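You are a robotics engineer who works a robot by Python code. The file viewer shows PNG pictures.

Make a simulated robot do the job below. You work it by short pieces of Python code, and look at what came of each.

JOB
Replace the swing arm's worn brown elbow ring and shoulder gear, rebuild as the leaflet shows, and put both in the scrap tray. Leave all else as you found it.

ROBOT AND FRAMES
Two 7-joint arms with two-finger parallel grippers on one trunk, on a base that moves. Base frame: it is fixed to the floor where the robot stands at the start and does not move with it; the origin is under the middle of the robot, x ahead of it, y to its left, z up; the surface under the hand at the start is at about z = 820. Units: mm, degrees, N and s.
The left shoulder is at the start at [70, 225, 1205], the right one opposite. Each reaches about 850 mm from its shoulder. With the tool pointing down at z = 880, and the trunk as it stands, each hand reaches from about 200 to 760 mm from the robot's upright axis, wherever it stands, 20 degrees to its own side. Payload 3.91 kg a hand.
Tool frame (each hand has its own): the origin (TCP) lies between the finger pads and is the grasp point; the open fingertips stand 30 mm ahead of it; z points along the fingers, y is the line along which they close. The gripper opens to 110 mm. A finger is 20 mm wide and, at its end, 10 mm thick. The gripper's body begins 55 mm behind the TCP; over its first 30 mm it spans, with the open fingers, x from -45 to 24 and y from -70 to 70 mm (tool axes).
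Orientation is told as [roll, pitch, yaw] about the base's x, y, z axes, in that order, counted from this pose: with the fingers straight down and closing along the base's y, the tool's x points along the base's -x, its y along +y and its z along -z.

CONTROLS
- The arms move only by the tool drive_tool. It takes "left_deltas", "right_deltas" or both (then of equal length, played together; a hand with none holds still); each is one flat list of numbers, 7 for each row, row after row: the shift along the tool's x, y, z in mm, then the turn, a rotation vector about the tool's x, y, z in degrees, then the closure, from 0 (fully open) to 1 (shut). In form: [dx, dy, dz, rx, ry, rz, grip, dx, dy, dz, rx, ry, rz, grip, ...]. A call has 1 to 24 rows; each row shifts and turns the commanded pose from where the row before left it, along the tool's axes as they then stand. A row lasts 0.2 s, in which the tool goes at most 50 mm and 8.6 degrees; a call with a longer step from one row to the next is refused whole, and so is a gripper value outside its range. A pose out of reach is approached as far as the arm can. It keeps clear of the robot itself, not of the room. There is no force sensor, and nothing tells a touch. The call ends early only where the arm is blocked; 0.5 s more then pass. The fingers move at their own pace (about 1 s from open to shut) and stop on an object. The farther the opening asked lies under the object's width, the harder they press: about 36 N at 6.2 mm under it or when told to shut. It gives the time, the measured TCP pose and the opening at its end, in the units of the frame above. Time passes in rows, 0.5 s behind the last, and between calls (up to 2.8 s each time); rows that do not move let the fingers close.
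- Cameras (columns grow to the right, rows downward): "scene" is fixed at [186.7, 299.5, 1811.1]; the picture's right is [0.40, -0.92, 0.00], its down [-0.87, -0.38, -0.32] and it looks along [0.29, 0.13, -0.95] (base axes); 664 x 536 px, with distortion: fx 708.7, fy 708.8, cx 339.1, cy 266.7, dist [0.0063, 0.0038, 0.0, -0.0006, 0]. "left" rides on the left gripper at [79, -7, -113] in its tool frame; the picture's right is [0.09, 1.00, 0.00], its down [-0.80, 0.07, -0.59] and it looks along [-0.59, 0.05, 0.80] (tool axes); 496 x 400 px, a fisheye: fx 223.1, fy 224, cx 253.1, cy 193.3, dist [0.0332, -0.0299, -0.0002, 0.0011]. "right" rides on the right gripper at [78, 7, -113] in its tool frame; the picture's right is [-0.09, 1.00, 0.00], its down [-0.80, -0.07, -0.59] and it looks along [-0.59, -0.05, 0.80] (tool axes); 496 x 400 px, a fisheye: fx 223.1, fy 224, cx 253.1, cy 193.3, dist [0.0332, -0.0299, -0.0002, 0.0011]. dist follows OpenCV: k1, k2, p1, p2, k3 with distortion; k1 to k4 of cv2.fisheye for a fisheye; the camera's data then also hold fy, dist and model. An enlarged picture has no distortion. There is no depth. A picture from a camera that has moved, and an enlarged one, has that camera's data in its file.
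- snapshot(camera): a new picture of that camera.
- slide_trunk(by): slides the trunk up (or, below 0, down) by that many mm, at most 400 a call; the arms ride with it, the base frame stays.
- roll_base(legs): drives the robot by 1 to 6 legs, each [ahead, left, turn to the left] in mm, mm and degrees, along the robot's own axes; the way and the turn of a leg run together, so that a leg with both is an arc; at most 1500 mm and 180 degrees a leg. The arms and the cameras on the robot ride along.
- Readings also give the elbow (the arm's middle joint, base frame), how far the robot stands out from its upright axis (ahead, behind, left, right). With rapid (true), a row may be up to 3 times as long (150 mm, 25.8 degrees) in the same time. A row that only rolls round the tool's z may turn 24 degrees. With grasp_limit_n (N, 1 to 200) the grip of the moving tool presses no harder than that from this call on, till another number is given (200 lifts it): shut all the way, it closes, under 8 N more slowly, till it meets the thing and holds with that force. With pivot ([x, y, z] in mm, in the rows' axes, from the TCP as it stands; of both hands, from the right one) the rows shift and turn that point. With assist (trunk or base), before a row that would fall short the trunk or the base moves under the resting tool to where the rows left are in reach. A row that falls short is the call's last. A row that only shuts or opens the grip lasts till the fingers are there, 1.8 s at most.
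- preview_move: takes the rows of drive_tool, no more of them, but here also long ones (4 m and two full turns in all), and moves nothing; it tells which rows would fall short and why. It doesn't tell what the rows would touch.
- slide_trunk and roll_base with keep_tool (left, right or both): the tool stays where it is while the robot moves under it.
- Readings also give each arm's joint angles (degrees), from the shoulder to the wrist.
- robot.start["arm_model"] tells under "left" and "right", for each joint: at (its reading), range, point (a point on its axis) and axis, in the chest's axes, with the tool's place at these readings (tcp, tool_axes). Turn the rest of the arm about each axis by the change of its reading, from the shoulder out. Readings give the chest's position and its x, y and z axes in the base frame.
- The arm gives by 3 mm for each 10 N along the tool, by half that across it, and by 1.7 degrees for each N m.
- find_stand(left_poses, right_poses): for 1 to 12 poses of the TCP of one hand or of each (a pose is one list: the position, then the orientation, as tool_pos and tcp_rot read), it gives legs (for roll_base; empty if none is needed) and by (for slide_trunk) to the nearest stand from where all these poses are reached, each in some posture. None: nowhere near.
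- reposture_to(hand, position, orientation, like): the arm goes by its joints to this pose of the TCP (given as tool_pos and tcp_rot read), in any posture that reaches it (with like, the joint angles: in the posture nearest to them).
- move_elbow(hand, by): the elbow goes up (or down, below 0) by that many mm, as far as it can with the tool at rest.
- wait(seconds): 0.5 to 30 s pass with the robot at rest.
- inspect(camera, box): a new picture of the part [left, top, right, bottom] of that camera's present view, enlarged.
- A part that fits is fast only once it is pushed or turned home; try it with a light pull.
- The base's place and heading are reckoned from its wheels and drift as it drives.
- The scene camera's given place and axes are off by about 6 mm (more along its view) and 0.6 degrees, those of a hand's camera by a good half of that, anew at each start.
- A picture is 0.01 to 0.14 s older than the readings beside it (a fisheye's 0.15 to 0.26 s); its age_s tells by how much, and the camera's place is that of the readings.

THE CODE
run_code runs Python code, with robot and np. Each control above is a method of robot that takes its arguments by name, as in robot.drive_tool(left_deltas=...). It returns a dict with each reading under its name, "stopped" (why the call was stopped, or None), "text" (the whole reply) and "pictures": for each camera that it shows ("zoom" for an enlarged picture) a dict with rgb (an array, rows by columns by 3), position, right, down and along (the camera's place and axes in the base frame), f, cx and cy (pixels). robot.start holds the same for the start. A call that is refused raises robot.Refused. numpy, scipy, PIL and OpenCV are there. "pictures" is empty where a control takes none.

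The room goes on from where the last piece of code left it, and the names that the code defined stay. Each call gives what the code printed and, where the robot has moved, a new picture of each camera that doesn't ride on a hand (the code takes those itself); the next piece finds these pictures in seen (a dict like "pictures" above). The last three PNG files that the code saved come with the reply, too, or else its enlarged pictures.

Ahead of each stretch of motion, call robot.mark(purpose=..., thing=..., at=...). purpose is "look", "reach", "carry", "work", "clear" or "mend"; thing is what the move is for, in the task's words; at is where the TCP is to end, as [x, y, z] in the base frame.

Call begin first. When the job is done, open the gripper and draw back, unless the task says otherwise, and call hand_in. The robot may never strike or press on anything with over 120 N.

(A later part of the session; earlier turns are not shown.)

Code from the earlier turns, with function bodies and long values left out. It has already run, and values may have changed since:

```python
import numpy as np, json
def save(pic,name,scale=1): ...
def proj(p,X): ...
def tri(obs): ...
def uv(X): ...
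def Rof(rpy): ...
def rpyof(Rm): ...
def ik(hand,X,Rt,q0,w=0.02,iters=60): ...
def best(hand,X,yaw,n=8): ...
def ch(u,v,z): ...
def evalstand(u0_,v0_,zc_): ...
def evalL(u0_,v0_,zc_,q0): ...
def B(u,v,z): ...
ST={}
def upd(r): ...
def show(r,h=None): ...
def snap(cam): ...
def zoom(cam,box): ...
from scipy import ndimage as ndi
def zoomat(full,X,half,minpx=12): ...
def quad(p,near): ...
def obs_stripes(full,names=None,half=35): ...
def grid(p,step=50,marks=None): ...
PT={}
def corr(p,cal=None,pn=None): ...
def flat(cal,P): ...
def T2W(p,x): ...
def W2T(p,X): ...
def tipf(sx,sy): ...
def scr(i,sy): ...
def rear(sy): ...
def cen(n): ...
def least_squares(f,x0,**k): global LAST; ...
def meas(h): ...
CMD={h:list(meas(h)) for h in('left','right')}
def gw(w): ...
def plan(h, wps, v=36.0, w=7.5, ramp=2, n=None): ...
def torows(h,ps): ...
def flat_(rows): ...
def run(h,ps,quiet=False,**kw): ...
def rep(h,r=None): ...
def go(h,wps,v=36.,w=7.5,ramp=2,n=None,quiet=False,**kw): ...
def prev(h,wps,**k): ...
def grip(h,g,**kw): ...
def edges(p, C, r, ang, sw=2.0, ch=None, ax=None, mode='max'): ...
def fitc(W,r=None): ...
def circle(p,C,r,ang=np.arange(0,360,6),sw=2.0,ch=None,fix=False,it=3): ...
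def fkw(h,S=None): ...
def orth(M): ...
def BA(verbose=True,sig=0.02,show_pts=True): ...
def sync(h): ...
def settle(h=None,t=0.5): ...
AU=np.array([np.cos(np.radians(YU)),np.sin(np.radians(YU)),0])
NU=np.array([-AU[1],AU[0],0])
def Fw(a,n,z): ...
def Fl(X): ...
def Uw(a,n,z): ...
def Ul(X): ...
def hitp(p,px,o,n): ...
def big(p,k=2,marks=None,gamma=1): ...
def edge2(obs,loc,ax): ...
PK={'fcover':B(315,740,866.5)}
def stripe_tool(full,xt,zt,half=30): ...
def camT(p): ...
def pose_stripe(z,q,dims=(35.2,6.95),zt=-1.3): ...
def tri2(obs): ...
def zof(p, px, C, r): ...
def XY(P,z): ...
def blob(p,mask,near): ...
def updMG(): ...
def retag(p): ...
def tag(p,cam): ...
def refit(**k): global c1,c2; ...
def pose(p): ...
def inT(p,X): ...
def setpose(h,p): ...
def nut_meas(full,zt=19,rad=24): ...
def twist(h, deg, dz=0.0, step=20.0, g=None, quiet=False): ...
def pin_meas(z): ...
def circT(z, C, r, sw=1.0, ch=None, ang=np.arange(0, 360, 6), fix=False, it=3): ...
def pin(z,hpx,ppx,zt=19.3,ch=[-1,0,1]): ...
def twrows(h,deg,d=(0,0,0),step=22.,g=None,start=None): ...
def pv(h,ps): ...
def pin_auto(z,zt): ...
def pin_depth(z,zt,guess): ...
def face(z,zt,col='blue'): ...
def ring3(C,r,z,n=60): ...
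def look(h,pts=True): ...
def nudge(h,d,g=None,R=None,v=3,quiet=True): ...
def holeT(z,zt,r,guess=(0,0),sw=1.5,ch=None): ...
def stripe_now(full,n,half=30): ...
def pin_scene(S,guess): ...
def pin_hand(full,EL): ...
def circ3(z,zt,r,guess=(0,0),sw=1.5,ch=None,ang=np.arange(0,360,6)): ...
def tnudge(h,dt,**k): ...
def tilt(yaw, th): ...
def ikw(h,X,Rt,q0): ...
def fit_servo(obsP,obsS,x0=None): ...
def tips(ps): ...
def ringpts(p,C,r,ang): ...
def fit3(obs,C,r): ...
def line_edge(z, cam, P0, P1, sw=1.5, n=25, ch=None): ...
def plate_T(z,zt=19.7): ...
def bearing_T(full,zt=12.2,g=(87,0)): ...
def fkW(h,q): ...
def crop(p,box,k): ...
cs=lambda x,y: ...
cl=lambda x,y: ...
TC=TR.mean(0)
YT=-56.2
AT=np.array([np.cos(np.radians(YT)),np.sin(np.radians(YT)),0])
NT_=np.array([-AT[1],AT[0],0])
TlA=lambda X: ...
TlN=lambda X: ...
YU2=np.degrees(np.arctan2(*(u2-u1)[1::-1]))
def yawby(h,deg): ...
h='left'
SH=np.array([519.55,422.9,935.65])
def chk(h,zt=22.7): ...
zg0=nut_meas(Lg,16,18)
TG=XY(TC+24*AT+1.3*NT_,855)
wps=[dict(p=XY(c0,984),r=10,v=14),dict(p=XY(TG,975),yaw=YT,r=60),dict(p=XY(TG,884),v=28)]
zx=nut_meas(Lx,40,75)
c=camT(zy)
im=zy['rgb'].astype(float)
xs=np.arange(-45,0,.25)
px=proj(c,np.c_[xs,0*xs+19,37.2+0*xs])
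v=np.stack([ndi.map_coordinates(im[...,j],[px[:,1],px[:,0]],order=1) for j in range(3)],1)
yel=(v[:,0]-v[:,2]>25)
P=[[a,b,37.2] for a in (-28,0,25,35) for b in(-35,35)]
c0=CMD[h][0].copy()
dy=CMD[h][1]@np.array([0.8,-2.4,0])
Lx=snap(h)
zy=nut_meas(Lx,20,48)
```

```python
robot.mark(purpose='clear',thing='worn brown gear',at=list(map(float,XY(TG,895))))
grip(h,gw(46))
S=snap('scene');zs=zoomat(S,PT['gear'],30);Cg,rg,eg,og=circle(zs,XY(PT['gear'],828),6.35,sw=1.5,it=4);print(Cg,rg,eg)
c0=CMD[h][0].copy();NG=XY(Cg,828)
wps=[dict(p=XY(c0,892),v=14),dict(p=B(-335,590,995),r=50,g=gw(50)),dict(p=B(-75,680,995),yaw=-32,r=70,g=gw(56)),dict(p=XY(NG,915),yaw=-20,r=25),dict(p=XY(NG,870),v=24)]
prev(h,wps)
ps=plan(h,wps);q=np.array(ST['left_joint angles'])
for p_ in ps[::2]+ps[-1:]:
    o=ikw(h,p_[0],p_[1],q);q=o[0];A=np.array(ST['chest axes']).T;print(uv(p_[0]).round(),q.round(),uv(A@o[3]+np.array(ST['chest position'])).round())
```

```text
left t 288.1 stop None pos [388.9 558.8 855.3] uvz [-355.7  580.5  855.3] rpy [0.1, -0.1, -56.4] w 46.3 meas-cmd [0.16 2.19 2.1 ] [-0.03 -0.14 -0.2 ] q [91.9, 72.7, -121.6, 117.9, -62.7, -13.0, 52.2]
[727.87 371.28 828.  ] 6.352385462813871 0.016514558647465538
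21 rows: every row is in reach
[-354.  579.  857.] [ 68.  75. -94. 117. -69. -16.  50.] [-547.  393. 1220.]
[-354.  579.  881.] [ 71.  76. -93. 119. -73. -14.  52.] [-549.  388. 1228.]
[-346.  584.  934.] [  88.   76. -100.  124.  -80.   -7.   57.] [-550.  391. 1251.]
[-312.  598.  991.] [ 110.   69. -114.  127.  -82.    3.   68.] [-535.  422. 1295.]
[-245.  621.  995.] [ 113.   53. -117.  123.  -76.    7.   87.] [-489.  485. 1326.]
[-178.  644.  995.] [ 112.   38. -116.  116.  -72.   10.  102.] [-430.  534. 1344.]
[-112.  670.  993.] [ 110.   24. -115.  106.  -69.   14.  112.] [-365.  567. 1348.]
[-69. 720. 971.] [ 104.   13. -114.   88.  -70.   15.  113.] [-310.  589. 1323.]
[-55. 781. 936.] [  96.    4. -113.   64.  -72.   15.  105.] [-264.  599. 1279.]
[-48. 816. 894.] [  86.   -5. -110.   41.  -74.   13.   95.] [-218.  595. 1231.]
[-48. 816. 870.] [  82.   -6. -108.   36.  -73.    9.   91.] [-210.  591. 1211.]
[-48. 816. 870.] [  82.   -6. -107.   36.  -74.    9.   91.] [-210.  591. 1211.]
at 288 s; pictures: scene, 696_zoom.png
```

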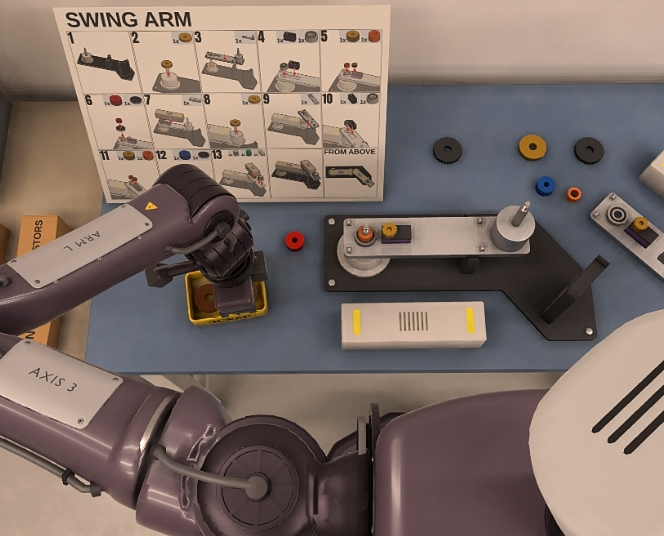

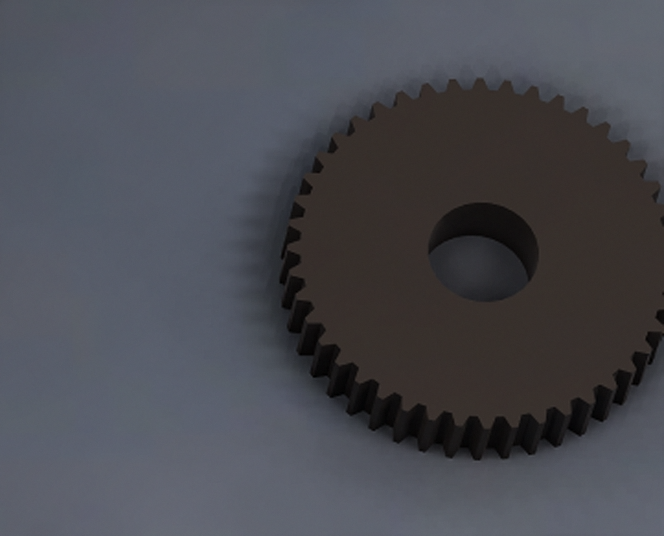

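```python
prev(h,wps+[dict(p=XY(NG,848))])
robot.mark(purpose='reach',thing='new black gear',at=list(map(float,XY(NG,851))))
go(h,wps)
Lx=look(h);zx=nut_meas(Lx,42,34);
zt=meas(h)[0][2]-828
Hg,rg,eg,o2=holeT(zx,zt,6.35,guess=W2T(Lx,NG)[:2],sw=2);print(W2T(Lx,NG),Hg,rg,eg)
save(big(zx,1.5,o2,.6),'a.png');save(big(Lx,2),'b.png')
```

```text
22 rows: every row is in reach
left t 293.4 stop None pos [728.6 373.9 873.5] uvz [-49.99 817.41 873.5 ] rpy [0.0, -0.3, -20.1] w 55.3 meas-cmd [0.73 2.62 3.5 ] [-0.1  -0.28 -0.1 ] q [89.6, -5.1, -122.9, 46.5, -64.1, 21.5, 103.6]
left t 293.9 stop None pos [728.8 373.8 873.6] uvz [-49.82 817.55 873.6 ] rpy [0.0, -0.2, -19.9] w 55.3 meas-cmd [0.93 2.52 3.6 ] [-0.07 -0.19  0.1 ] q [89.6, -5.2, -123.0, 46.4, -64.2, 21.5, 103.6]
[ 1.1  -2.27 46.03] [ 0.39 -2.8  45.6 ] 6.322335102333402 0.019669221753505273
at 294 s; pictures: scene, a.png, b.png
```

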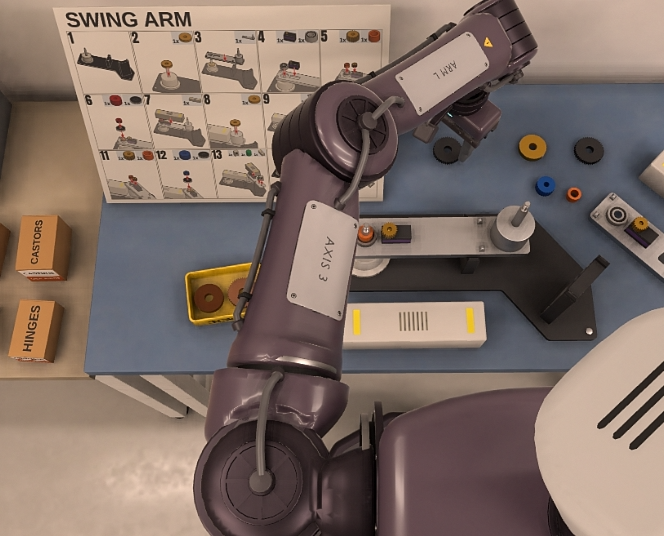

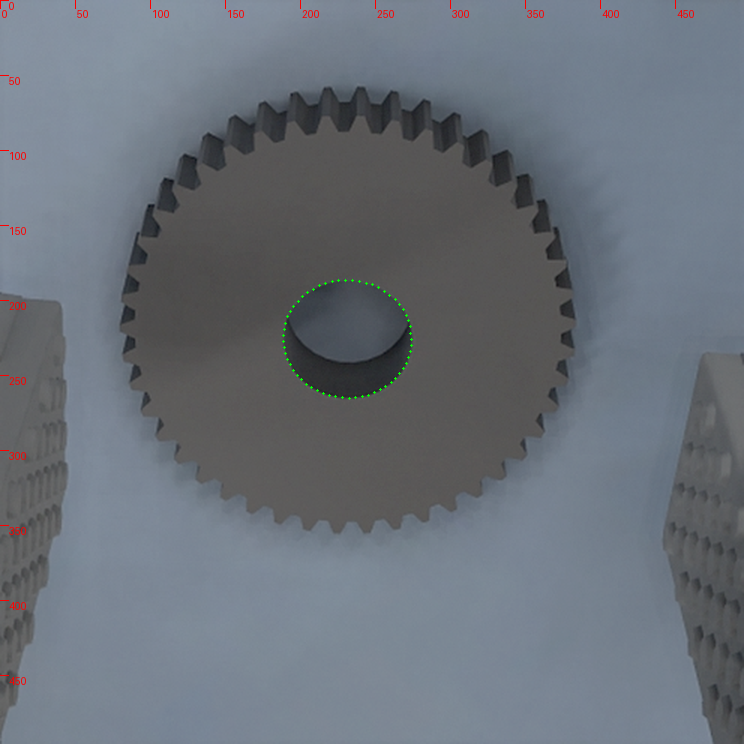

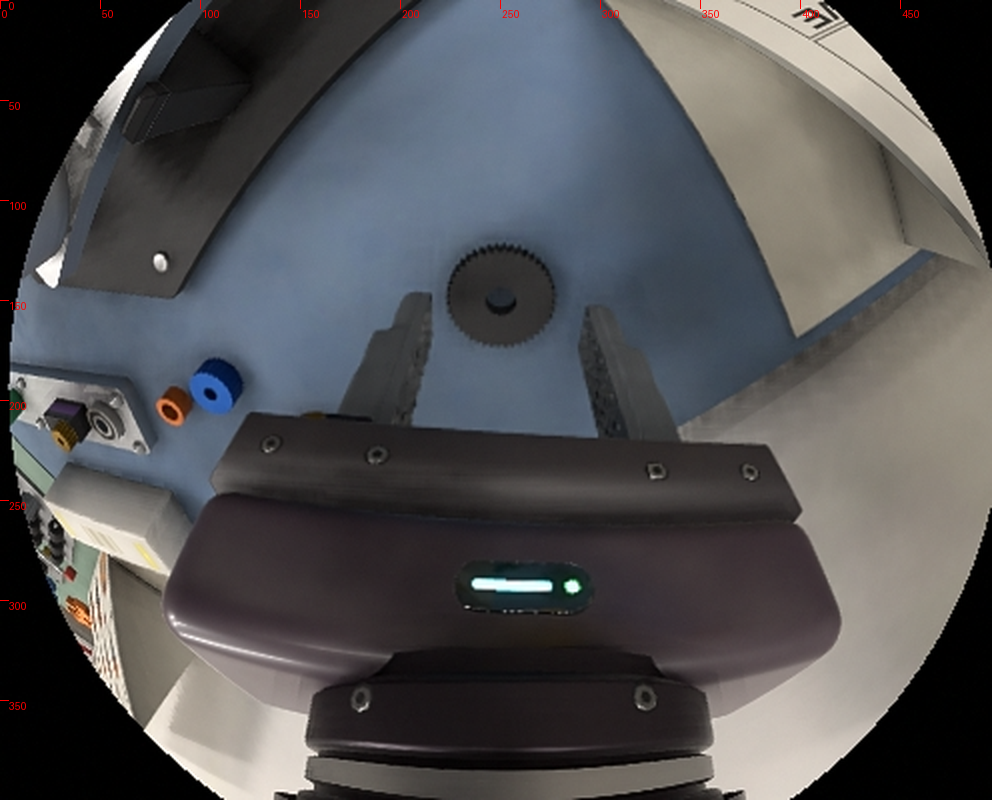

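```python
tnudge(h,[0.3,-2.7,21.0],v=8,quiet=False)
Lx=snap(h);zx=nut_meas(Lx,24,18);zt=meas(h)[0][2]-827.6
C3,rg,eg,o2=circ3(zx,zt,6.35,sw=2);print(zt,C3,rg,eg)
```

```text
left t 295.0 stop None pos [727.3 370.1 850.9] uvz [-47.04 814.69 850.9 ] rpy [0.0, -0.2, -19.9] w 55.3 meas-cmd [0.64 1.25 1.9 ] [-0.07 -0.19  0.1 ] q [86.6, -6.7, -124.0, 43.3, -62.7, 21.0, 103.1]
23.299999999999955 [ 0.6  -0.24 25.84] 6.237323955800878 0.01566571144382012
at 295 s; pictures: scene, 707_zoom.png
```

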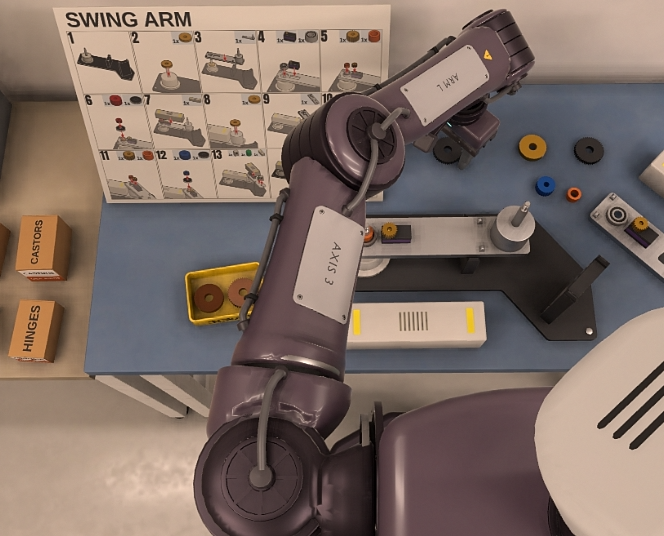

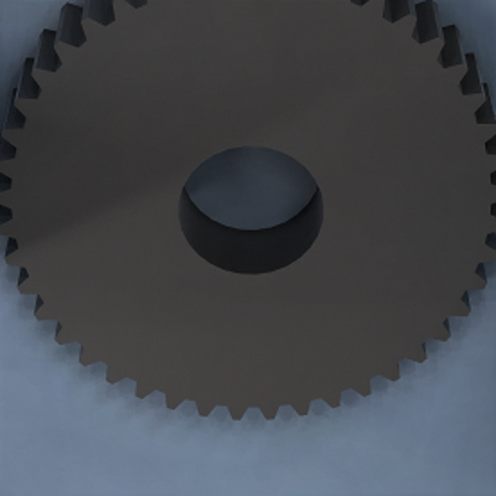

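```python
Lx=snap(h);zx=nut_meas(Lx,24,18);zt=meas(h)[0][2]-827.6
C3,rg,eg,o2=circ3(zx,zt,6.35,sw=2);print(zt,C3,rg,eg,Lx.get('age_s'))
save(big(zx,1.5,o2,.6),'a.png')
```

```text
23.299999999999955 [ 0.6  -0.24 25.84] 6.237381715018668 0.015147409649507448 0.192
at 295 s; pictures: a.png
```

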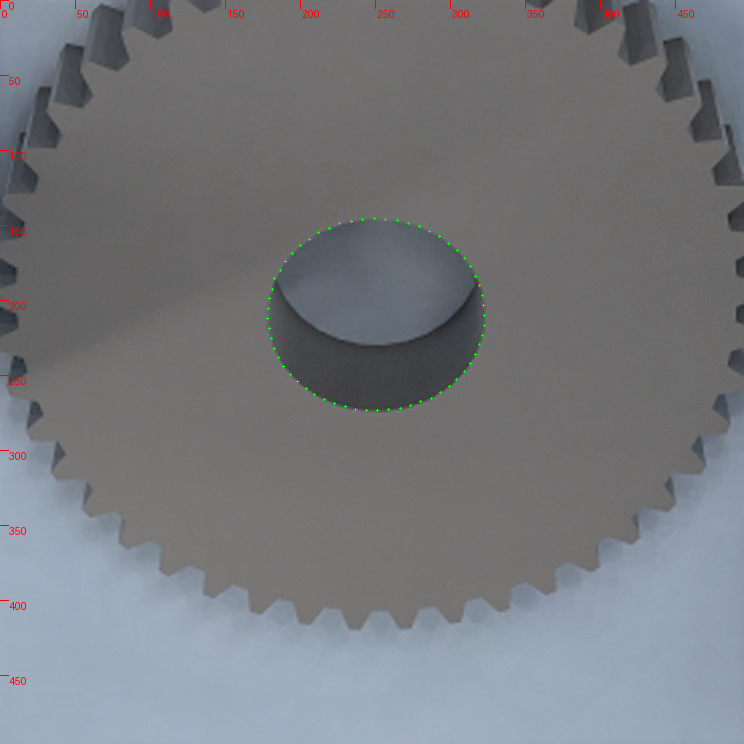

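```python
Lx=look(h);zx=nut_meas(Lx,24,18);zt=meas(h)[0][2]-827.6
C3,rg,eg,o2=circ3(zx,zt,6.35,sw=2);print(zt,C3,rg,eg)
if C3[2]>25: tnudge(h,[C3[0]*.7,0,C3[2]-24.0],v=3)
grip(h,1.0)
Lx=snap(h);zx=nut_meas(Lx,24,18)
C3,rg,eg,o2=circ3(zx,zt,6.35,sw=2);print(C3,rg,eg)
```

```text
left t 295.5 stop None pos [727.5 370.2 851.1] uvz [-47.05 814.92 851.1 ] rpy [0.0, -0.2, -19.9] w 55.3 meas-cmd [0.84 1.35 2.1 ] [-0.07 -0.19  0.1 ] q [86.6, -6.7, -124.0, 43.3, -62.7, 21.0, 103.1]
23.5 [-0.05  0.27 23.38] 6.3555757059595885 0.015500404466239903
left t 296.6 stop None pos [727.7 369.9 851.4] uvz [-46.69 814.98 851.4 ] rpy [0.0, 0.0, -19.9] w 40.5 meas-cmd [1.04 1.05 2.4 ] [0.  0.  0.1] q [86.5, -7.1, -124.2, 42.7, -63.0, 21.3, 102.9]
[ 0.35 -0.1  23.64] 6.343507223902649 0.01568512692419244
at 297 s; pictures: scene, 713_zoom.png, 716_zoom.png
```

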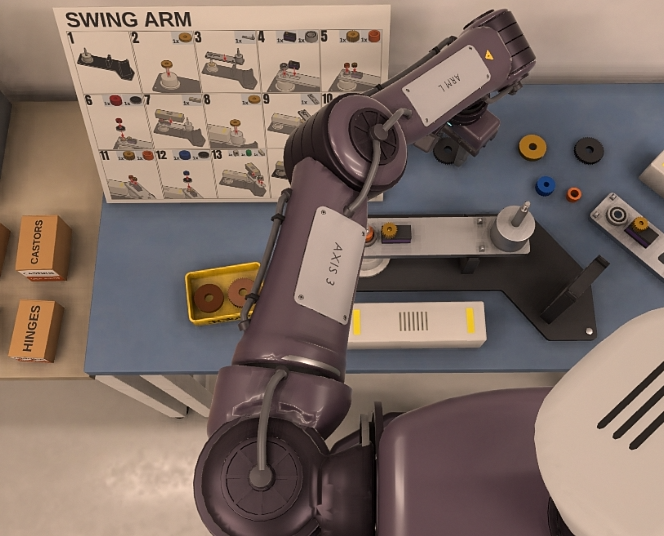

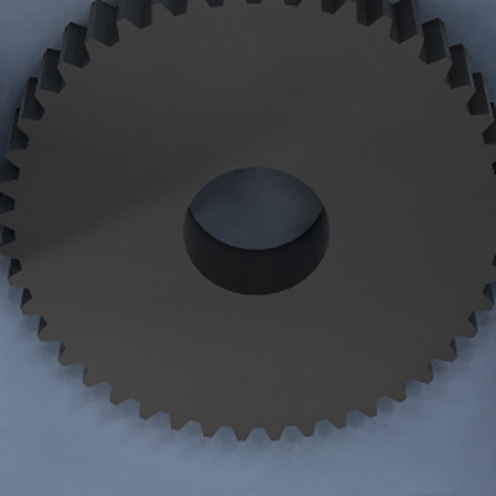

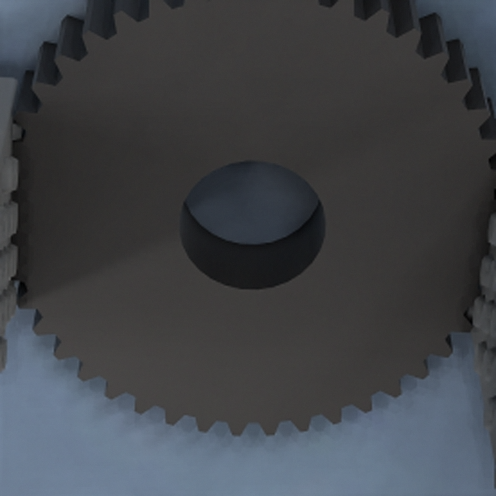

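```python
def phase(cam,img,C,r,N,ex,ey,ang):
    a=np.radians(ang);P=C+r*(np.cos(a)[:,None]*ex+np.sin(a)[:,None]*ey);px=proj(cam,P)
    v=np.stack([ndi.map_coordinates(img[...,j].astype(float),[px[:,1],px[:,0]],order=1) for j in range(3)],1)
    P0=C+(r-2.5)*(np.cos(a)[:,None]*ex+np.sin(a)[:,None]*ey);p0=proj(cam,P0)
    v0=np.stack([ndi.map_coordinates(img[...,j].astype(float),[p0[:,1],p0[:,0]],order=1) for j in range(3)],1)
    s=-np.linalg.norm(v-v0,axis=1);s-=s.mean()
    F={n:np.sum(s*np.exp(1j*n*a))/len(a) for n in range(N-2,N+3)}
    return np.degrees(np.angle(F[N]))/N,{n:round(abs(f),1) for n,f in F.items()}
zx=nut_meas(Lx,24,28)
# gear: angle counted from tool -x toward tool +y
pg=phase(camT(zx),zx['rgb'],C3,22.2,44,np.array([-1.,0,0]),np.array([0,1.,0]),np.arange(-49.1,49.1,.2));print(pg)
S=snap('scene');PN_=Uw(*Ul(SH)[:2]+[32,0],921.5);zps=zoomat(S,PN_,16)
Cp,rp,ep,op=circle(zps,PN_,3.3,sw=1.0,it=4);print(Cp,rp,ep,Ul(Cp)-Ul(SH))
pp=phase(corr(zps),zps['rgb'],Cp,10.2,20,-AU,NU,np.arange(-180,180,.5));print(pp)
save(big(zps,1,op),'a.png')
```

```text
(np.float64(1.2349399672481427), {42: np.float64(6.9), 43: np.float64(10.0), 44: np.float64(10.9), 45: np.float64(9.3), 46: np.float64(5.9)})
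[532.4  393.09 921.5 ] 3.0365617717511943 0.11308835417740593 [ 32.46  -0.61 -14.15]
(np.float64(-6.424618091594974), {18: np.float64(3.1), 19: np.float64(4.9), 20: np.float64(14.7), 21: np.float64(13.4), 22: np.float64(1.0)})
at 297 s; pictures: a.png
```

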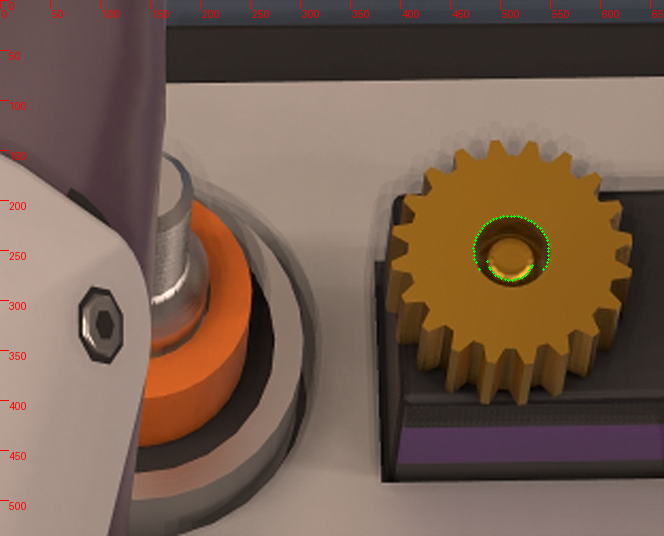

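```python
NGt=C3.copy();c0=CMD[h][0].copy();YG=-67.6
T0=XY(SH,935.65+31.6+4)-Rof([0,0,YG])@np.array([NGt[0],NGt[1],0])-np.array([1.0,1.0,2.0])
robot.mark(purpose='carry',thing='new black gear',at=list(map(float,XY(SH,943.3))))
wps=[dict(p=XY(c0,905),r=30,v=22),dict(p=B(-85,765,985),yaw=-35,r=50),dict(p=XY(T0,992),yaw=YG,r=12),dict(p=T0,v=14)]
prev(h,wps);go(h,wps)
Lx=look(h);zx=nut_meas(Lx,26,16)
C3,rg,eg,o2=circ3(zx,23.6,6.35,sw=1);print(C3,rg,eg,'pin by readings',W2T(Lx,SH))
a=np.radians(np.arange(0,360,15));PinT=W2T(Lx,SH)
save(big(zx,1.5,proj(camT(zx),PinT+3*np.c_[np.cos(a),np.sin(a),0*a]),.7),'a.png');save(big(Lx,2),'b.png')
```

```text
14 rows: every row is in reach
left t 300.4 stop None pos [517.9 423.9 971. ] uvz [-180.36  644.5   971.  ] rpy [0.2, -0.4, -67.3] w 40.5 meas-cmd [-0.87  2.29  1.75] [-0.29 -0.34  0.3 ] q [114.3, 35.7, -122.4, 116.6, -65.3, 9.6, 77.1]
left t 300.9 stop None pos [517.9 424.1 971.3] uvz [-180.55  644.58  971.3 ] rpy [0.2, -0.4, -67.3] w 40.5 meas-cmd [-0.87  2.49  2.05] [-0.29 -0.34  0.3 ] q [114.3, 35.7, -122.4, 116.7, -65.3, 9.6, 77.0]
[ 0.18 -0.09 24.  ] 6.331903687162265 0.026457959992821856 pin by readings [-0.18  0.79 35.49]
at 301 s; pictures: scene, a.png, b.png
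```

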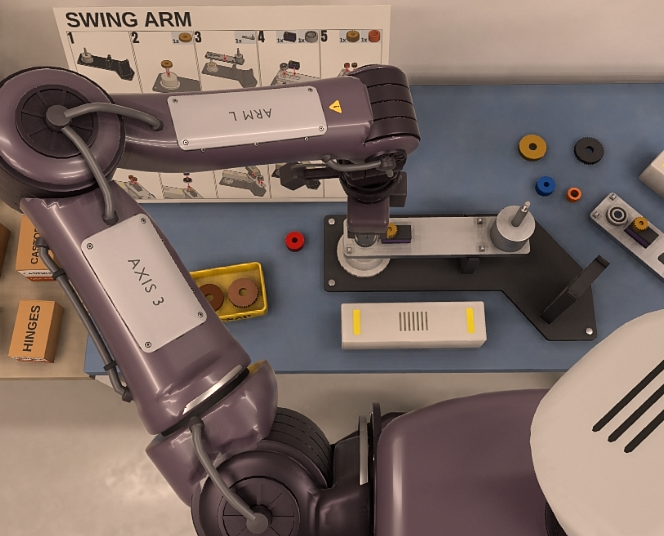

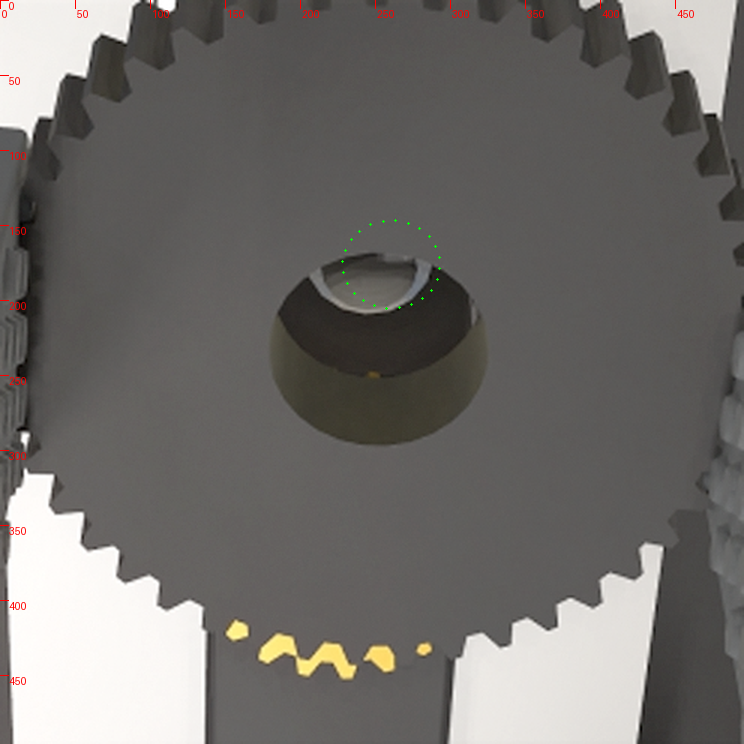

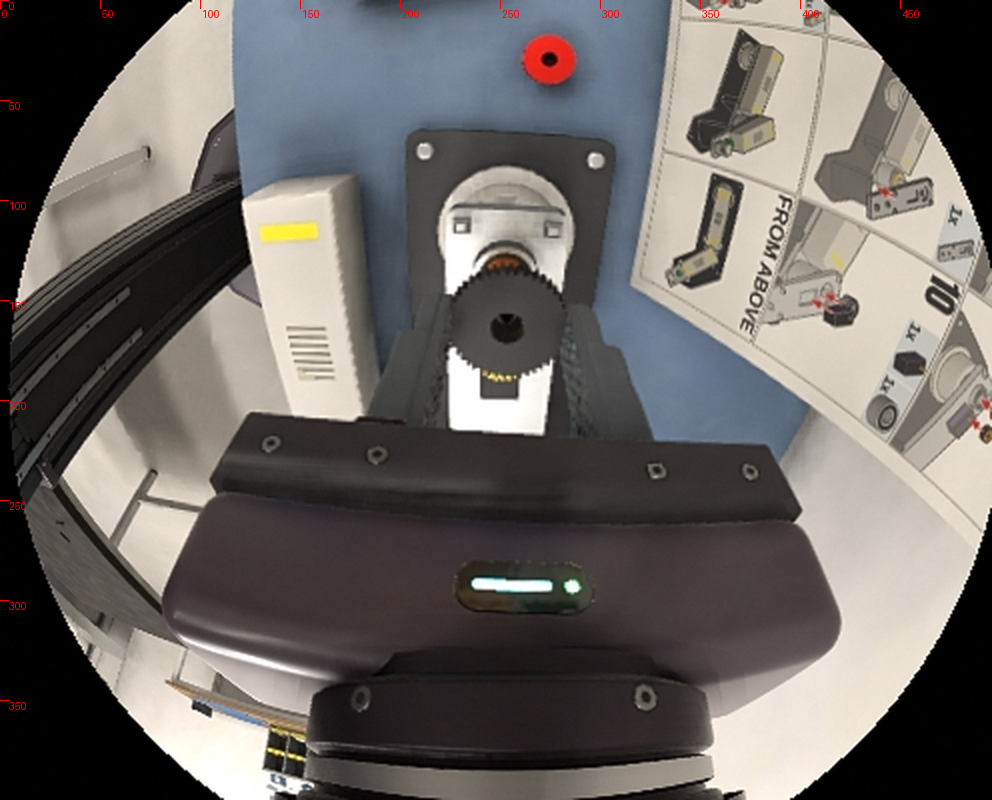

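```python
c0=CMD[h][0].copy();dd_=CMD[h][1]@np.array([-.5,-.3,0])
go(h,[dict(p=c0+dd_+[0,0,-4]),dict(p=c0+dd_+[0,0,-21])],v=5,ramp=1.5)
Lx=look(h);zx=nut_meas(Lx,20,18)
zt=meas(h)[0][2]-935.65
Pt,rp,ep,o1=circ3(zx,zt,2.958,sw=2,ch=[-1,-1,-1]);print('pin top',zt,Pt,rp,ep)
C3,rg,eg,o2=circT(zx,[.2,-.1,23.8],6.35,.5,ang=np.r_[-120:121:6]);print(C3,rg,eg)
save(big(zx,1.5,np.r_[o1,o2],.7),'a.png')
```

```text
left t 302.4 stop None pos [519.1 422.7 950.9] uvz [-178.78  645.12  950.9 ] rpy [0.2, -0.4, -67.3] w 40.5 meas-cmd [0.41 1.66 2.65] [-0.29 -0.34  0.3 ] q [111.4, 35.1, -123.5, 115.5, -63.7, 6.9, 76.5]
left t 302.9 stop None pos [519.  422.7 951.1] uvz [-178.82  645.02  951.1 ] rpy [0.2, -0.4, -67.3] w 40.5 meas-cmd [0.31 1.66 2.85] [-0.29 -0.34  0.3 ] q [111.4, 35.1, -123.5, 115.5, -63.7, 6.9, 76.5]
pin top 15.450000000000045 [-1.08 -0.39 15.15] 2.9647887485788345 0.017317113932384
[ 0.31 -0.09 23.8 ] 6.339404610250951 0.024967353788615476
at 303 s; pictures: scene, a.png
```

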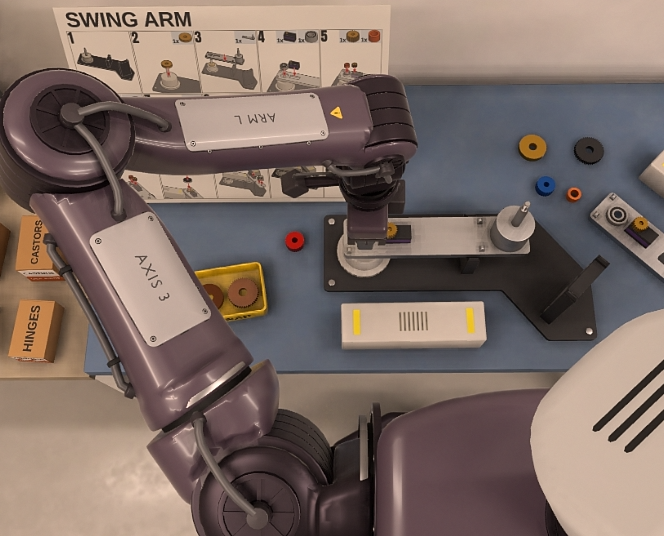

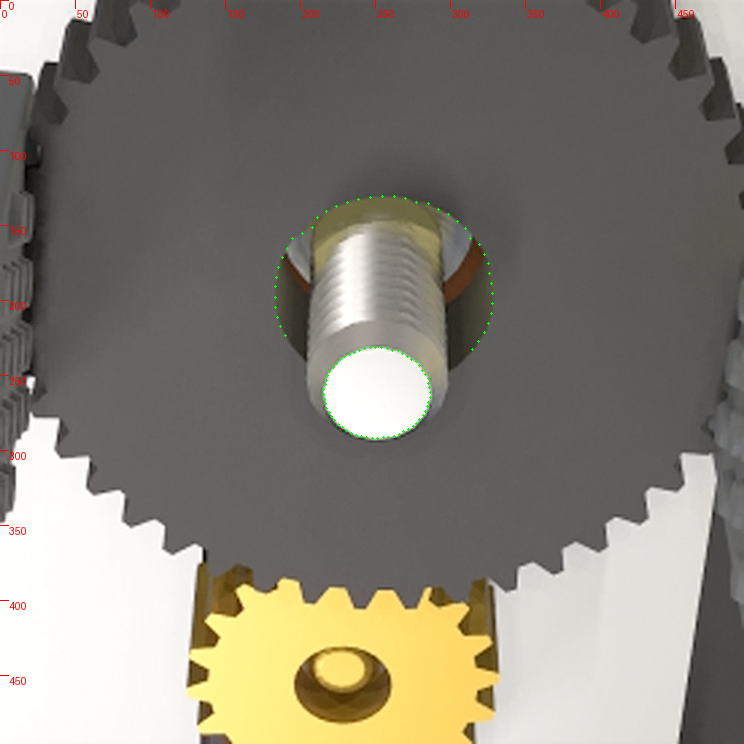

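```python
c0=CMD[h][0].copy();dd_=CMD[h][1]@np.array([-1.2,-.3,0])
robot.mark(purpose='work',thing='new black gear',at=list(map(float,XY(SH,943))))
go(h,[dict(p=c0+dd_+[0,0,-2.5]),dict(p=c0+dd_+[0,0,-9.2])],v=2.5,ramp=1)
Lx=look(h);zx=nut_meas(Lx,16,18)
Pt,rp,ep,o1=circ3(zx,7.8,2.958,sw=2,ch=[-1,-1,-1]);print('pin top',Pt,rp,ep)
C3,rg,eg,o2=circT(zx,[.2,-.1,23.8],6.35,.5,ang=np.r_[-120:121:6]);print(C3,rg,eg)
save({'rgb':np.hstack([big(zx,1.5,np.r_[o1,o2],.7)['rgb'],big(zg0,1.5,None,.7)['rgb']])},'a.png')
P0=circ3(zg0,6,2.958,guess=(-.6,.4),sw=2,ch=[-1,-1,-1]);print('old gear: pin',P0[:3],circT(zg0,[-.7,-.1,22],6.35,.5,ang=np.r_[-120:121:6])[:3])
```

```text
left t 304.5 stop None pos [520.1 422.2 942.3] uvz [-177.92  645.83  942.3 ] rpy [0.1, 0.0, -67.6] w 40.5 meas-cmd [1.23 2.39 3.25] [ 0.04 -0.09 -0.  ] q [110.3, 34.2, -123.7, 114.8, -63.3, 6.0, 76.3]
left t 305.0 stop None pos [520.1 422.2 942.3] uvz [-177.92  645.83  942.3 ] rpy [0.1, 0.1, -67.5] w 40.5 meas-cmd [1.23 2.39 3.25] [ 0.13 -0.05  0.1 ] q [110.3, 34.1, -123.7, 114.8, -63.3, 6.0, 76.5]
pin top [ 0.88 -0.01  7.47] 2.9657108947888977 0.01377731227140222
[ 0.31 -0.1  23.8 ] 6.351216700328462 0.017783281755809455
old gear: pin (array([-1.11,  0.62,  6.55]), np.float64(2.9449550247914438), np.float64(0.013695657254723992)) (array([-0.79, -0.12, 22.  ]), np.float64(6.334930403953727), np.float64(0.025168674424510762))
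at 305 s; pictures: scene, a.png
```

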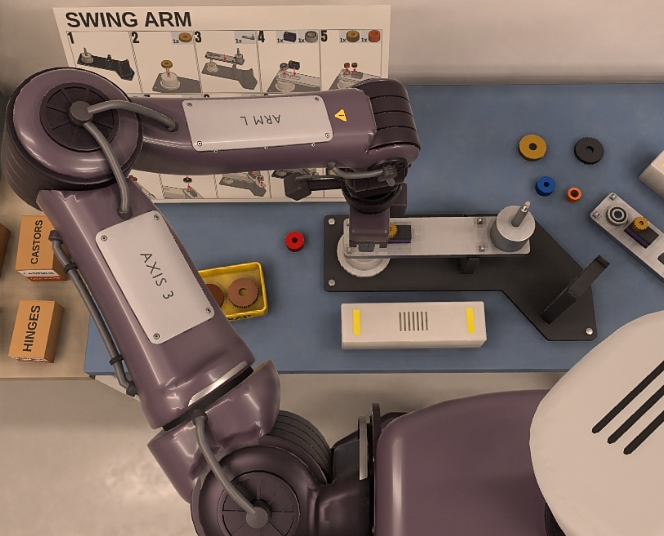

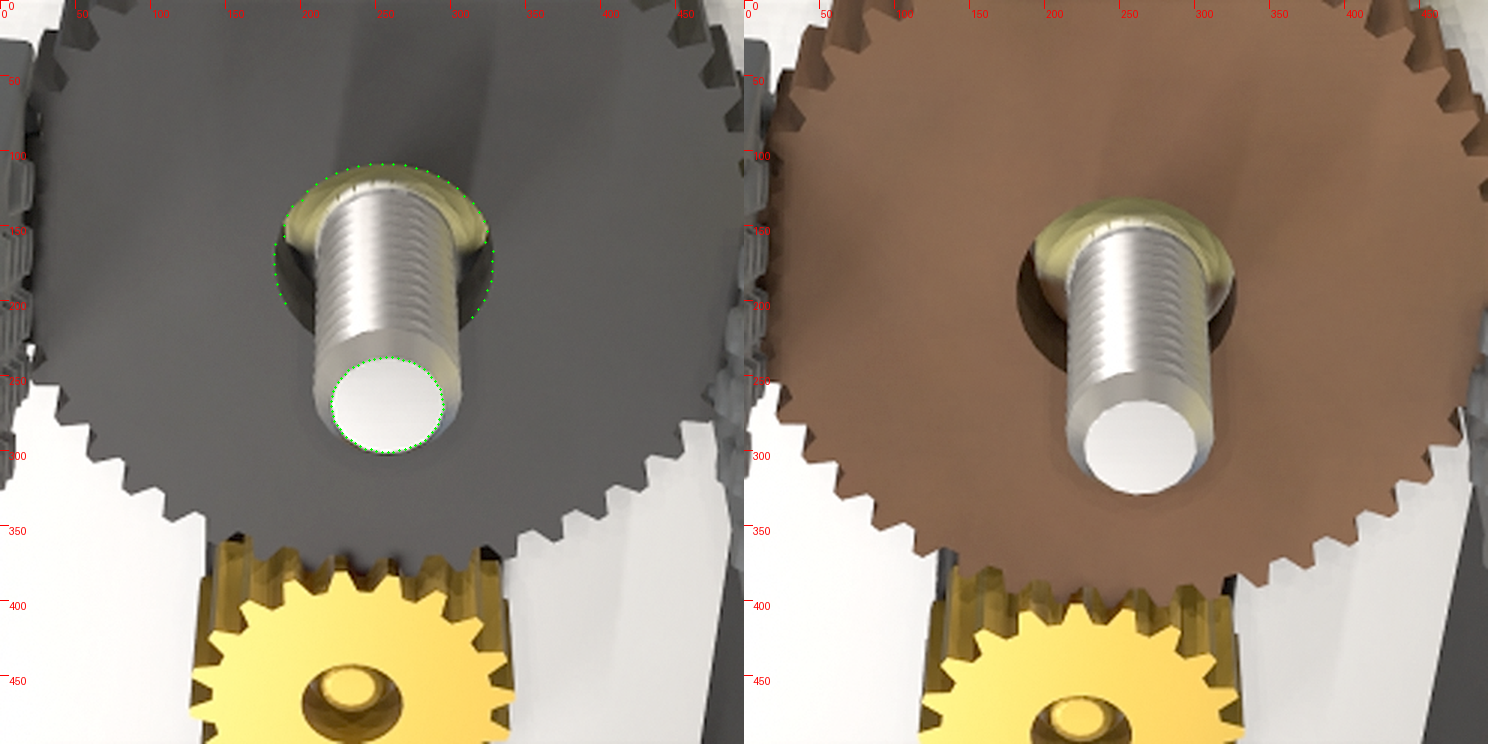

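```python
nudge(h,[0,0,-3],v=1.5,quiet=False)
Lx=look(h);zx=nut_meas(Lx,16,18)
Pt,rp,ep,o1=circT(zx,[.7,0,7.8],2.958,1.2,ch=[-1,-1,-1]);print('pin top',Pt,rp,ep)
C3,rg,eg,o2=circT(zx,[.2,-.1,23.8],6.35,.7,ang=np.r_[-120:121:6]);print(C3,rg,eg)
save(big(zx,1.5,np.r_[o1,o2],.7),'a.png')
```

```text
left t 305.8 stop None pos [520.1 422.2 942.2] uvz [-177.92  645.83  942.2 ] rpy [0.2, 0.1, -67.5] w 40.5 meas-cmd [1.23 2.39 6.15] [ 0.17 -0.15  0.1 ] q [110.2, 34.0, -123.7, 114.6, -63.3, 6.0, 76.4]
left t 306.3 stop None pos [520.1 422.2 942.1] uvz [-177.92  645.83  942.1 ] rpy [0.1, 0.1, -67.5] w 40.5 meas-cmd [1.23 2.39 6.05] [ 0.13 -0.05  0.1 ] q [110.1, 34.0, -123.6, 114.6, -63.4, 6.0, 76.4]
pin top [ 0.64 -0.01  7.8 ] 2.9700697776571054 0.014658371532280556
[ 0.31 -0.11 23.8 ] 6.349820579827936 0.022114663329780626
at 306 s; pictures: scene, a.png
```

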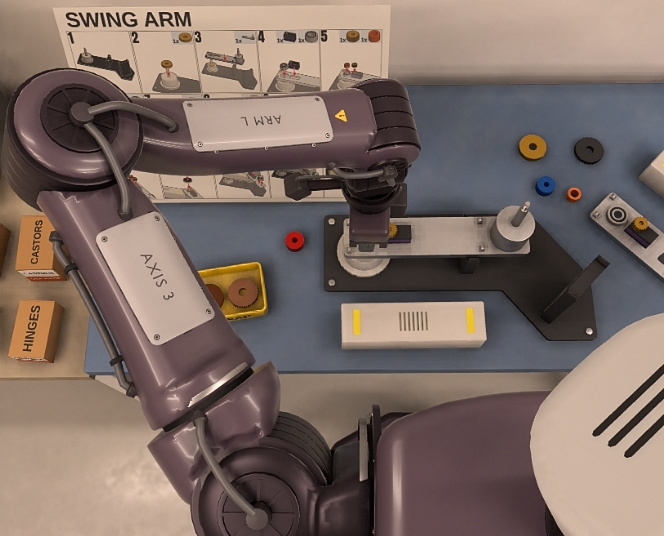

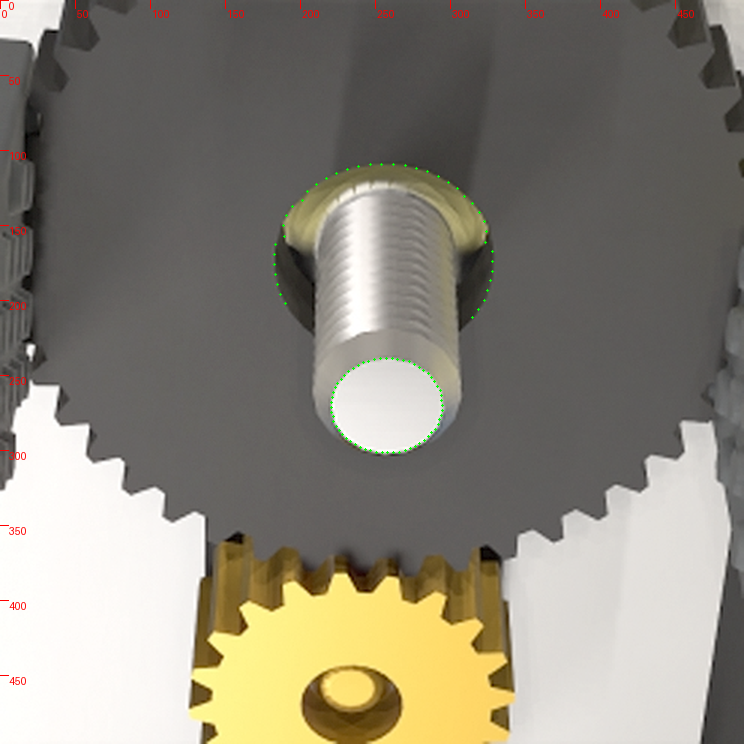

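```python
robot.mark(purpose='clear',thing='new black gear',at=list(map(float,XY(SH,975))))
nudge(h,[0,0,3.6],v=3)
grip(h,gw(56),quiet=True)
S=snap('scene');RN=B(-281,660.5,834);zs=zoomat(S,RN,20);Cn,rn,en,on=circle(zs,RN,4.4,sw=1.5,it=4);print(Cn,rn,en,PK['rnut_meas'][0])
robot.mark(purpose='reach',thing='red nut',at=list(map(float,XY(Cn,857))))
c0=CMD[h][0].copy();T0=XY(Cn,872)-np.array([.1,1.,1.])
wps=[dict(p=XY(c0,985),r=14,v=20),dict(p=XY(T0,975),yaw=YU2,r=45,g=gw(42)),dict(p=T0,v=30)]
go(h,wps)
Lx=look(h);zx=nut_meas(Lx,38,22);zt=meas(h)[0][2]-834
C3,rg,eg,o2=circ3(zx,zt,4.38,sw=2);print(zt,C3,rg,eg,face(zx,zt,'red'))
save(big(zx,1.5,o2,.7),'a.png')
```

```text
[492.55 523.2  834.  ] 4.370753149267404 0.009805887097928956 [492.2 522.6 857.8]
left t 310.5 stop None pos [492.6 524.5 872.4] uvz [-282.66  661.71  872.4 ] rpy [-0.1, -0.2, -65.1] w 42.4 meas-cmd [0.15 2.3  1.4 ] [-0.22  0.01  0.05] q [98.3, 50.4, -123.7, 107.2, -62.1, -2.7, 56.1]
left t 311.0 stop None pos [492.5 524.5 872.4] uvz [-282.7   661.62  872.4 ] rpy [-0.1, -0.2, -65.1] w 42.4 meas-cmd [0.05 2.3  1.4 ] [-0.22  0.01  0.05] q [98.3, 50.4, -123.7, 107.2, -62.1, -2.7, 56.2]
38.39999999999998 [-1.21  0.02 40.29] 4.327573015022603 0.01225651478265899 (array([-0.2 , -0.08]), np.float64(13.41070281672525), np.float64(0.1435389845057813))
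at 311 s; pictures: scene, a.png
```

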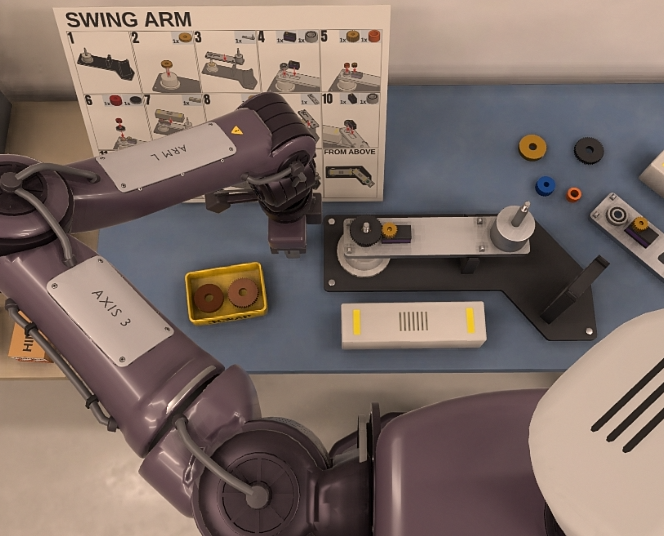

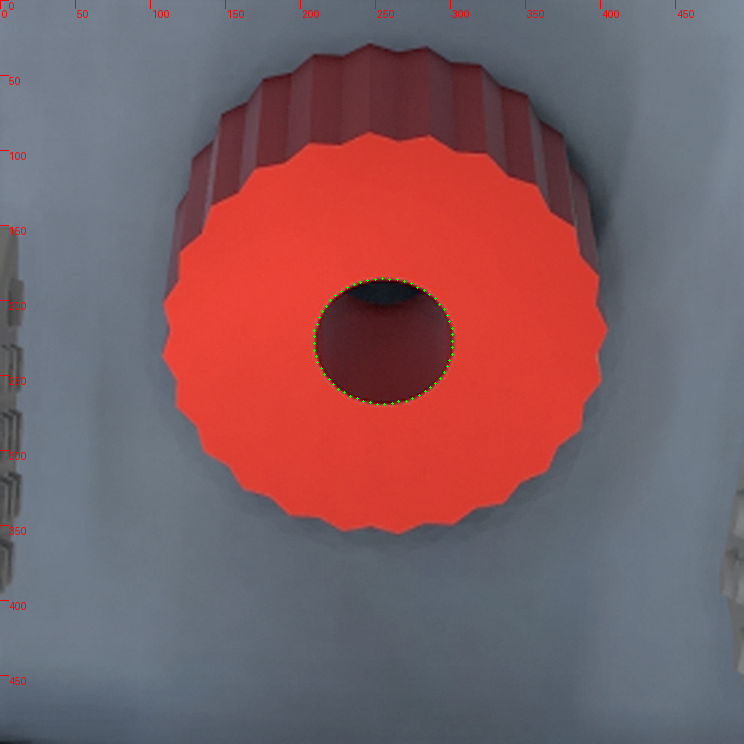

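```python
tnudge(h,[-.7,0,17.2],v=8)
grip(h,1.0)
Lx=snap(h);zx=nut_meas(Lx,22,20)
RNt,rg,eg,o2=circ3(zx,22.3,4.36,sw=2);print(RNt,rg,eg,face(zx,22.3,'red'))
```

```text
left t 313.2 stop None pos [493.  523.2 857. ] uvz [-281.31  661.55  857.  ] rpy [-0.2, -0.2, -65.2] w 25.0 meas-cmd [0.26 1.64 3.2 ] [-0.27  0.1  -0.05] q [95.8, 49.3, -124.0, 105.2, -60.2, -3.6, 55.4]
[-0.   -0.13 21.87] 4.373359781111461 0.011073832722835242 (array([-0.22, -0.12]), np.float64(13.556440925928845), np.float64(0.14785567033688007))
at 313 s; pictures: scene, 754_zoom.png
```

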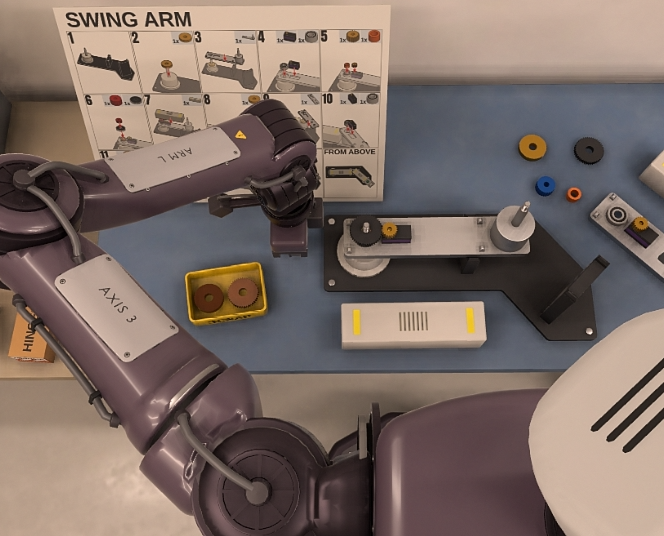

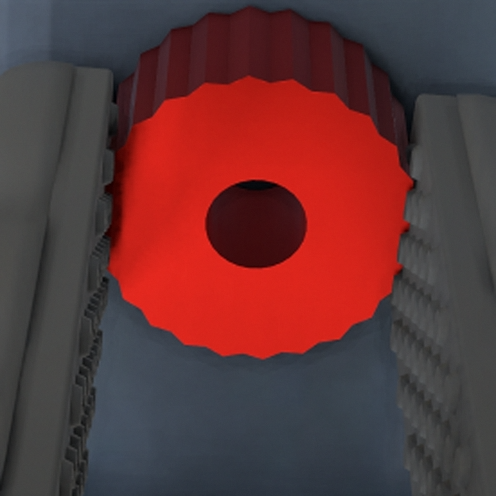

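```python
S=snap('scene');zs=zoomat(S,SH,14);Cs,r1,e1,p1=circle(zs,SH,3,sw=1.2,ch=[-1,0,0],it=4);print('pin',Cs,r1,e1)
robot.mark(purpose='carry',thing='red nut',at=list(map(float,XY(SH,961))))
c0=CMD[h][0].copy();T0=XY(SH,1010)-np.array([.5,2.,1.5])
wps=[dict(p=XY(c0,900),v=22),dict(p=XY(c0,1018),yaw=-30,r=60),dict(p=T0,yaw=12)]
go(h,wps)
Lh=look(h);zt=meas(h)[0][2]-935.65
zx=zoomat(Lh,SH,16);Pt,rp,ep,o1=circT(zx,W2T(Lh,SH),2.96,2,ch=[-1,-1,-1],ang=np.r_[-110:111:5],it=4);print(zt,W2T(Lh,SH),Pt,rp,ep)
zw=nut_meas(Lh,80,50)
save(big(zx,1.5,o1,.7),'a.png');save(big(zw,1.5,None,.7),'b.png')
```

```text
pin [519.51 422.37 935.65] 2.963932935344951 0.02063145583617354
left t 316.6 stop None pos [ 520.3  423.3 1011.6] uvz [-178.85  646.46 1011.6 ] rpy [-0.4, 0.0, 11.9] w 25.0 meas-cmd [1.25 2.4  3.1 ] [-0.39 -0.08 -0.1 ] q [113.8, 38.4, -113.5, 116.8, -74.0, 12.8, 155.1]
left t 317.1 stop None pos [ 520.2  423.4 1011.4] uvz [-178.98  646.4  1011.4 ] rpy [-0.4, 0.1, 11.8] w 25.0 meas-cmd [1.15 2.5  2.9 ] [-0.41  0.02 -0.2 ] q [113.8, 38.5, -113.6, 116.8, -74.0, 12.8, 155.0]
75.75 [ 0.79  0.88 75.04] [ 1.38  0.46 75.04] 3.3042795362151445 0.09944437399532058
at 317 s; pictures: scene, a.png, b.png
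```

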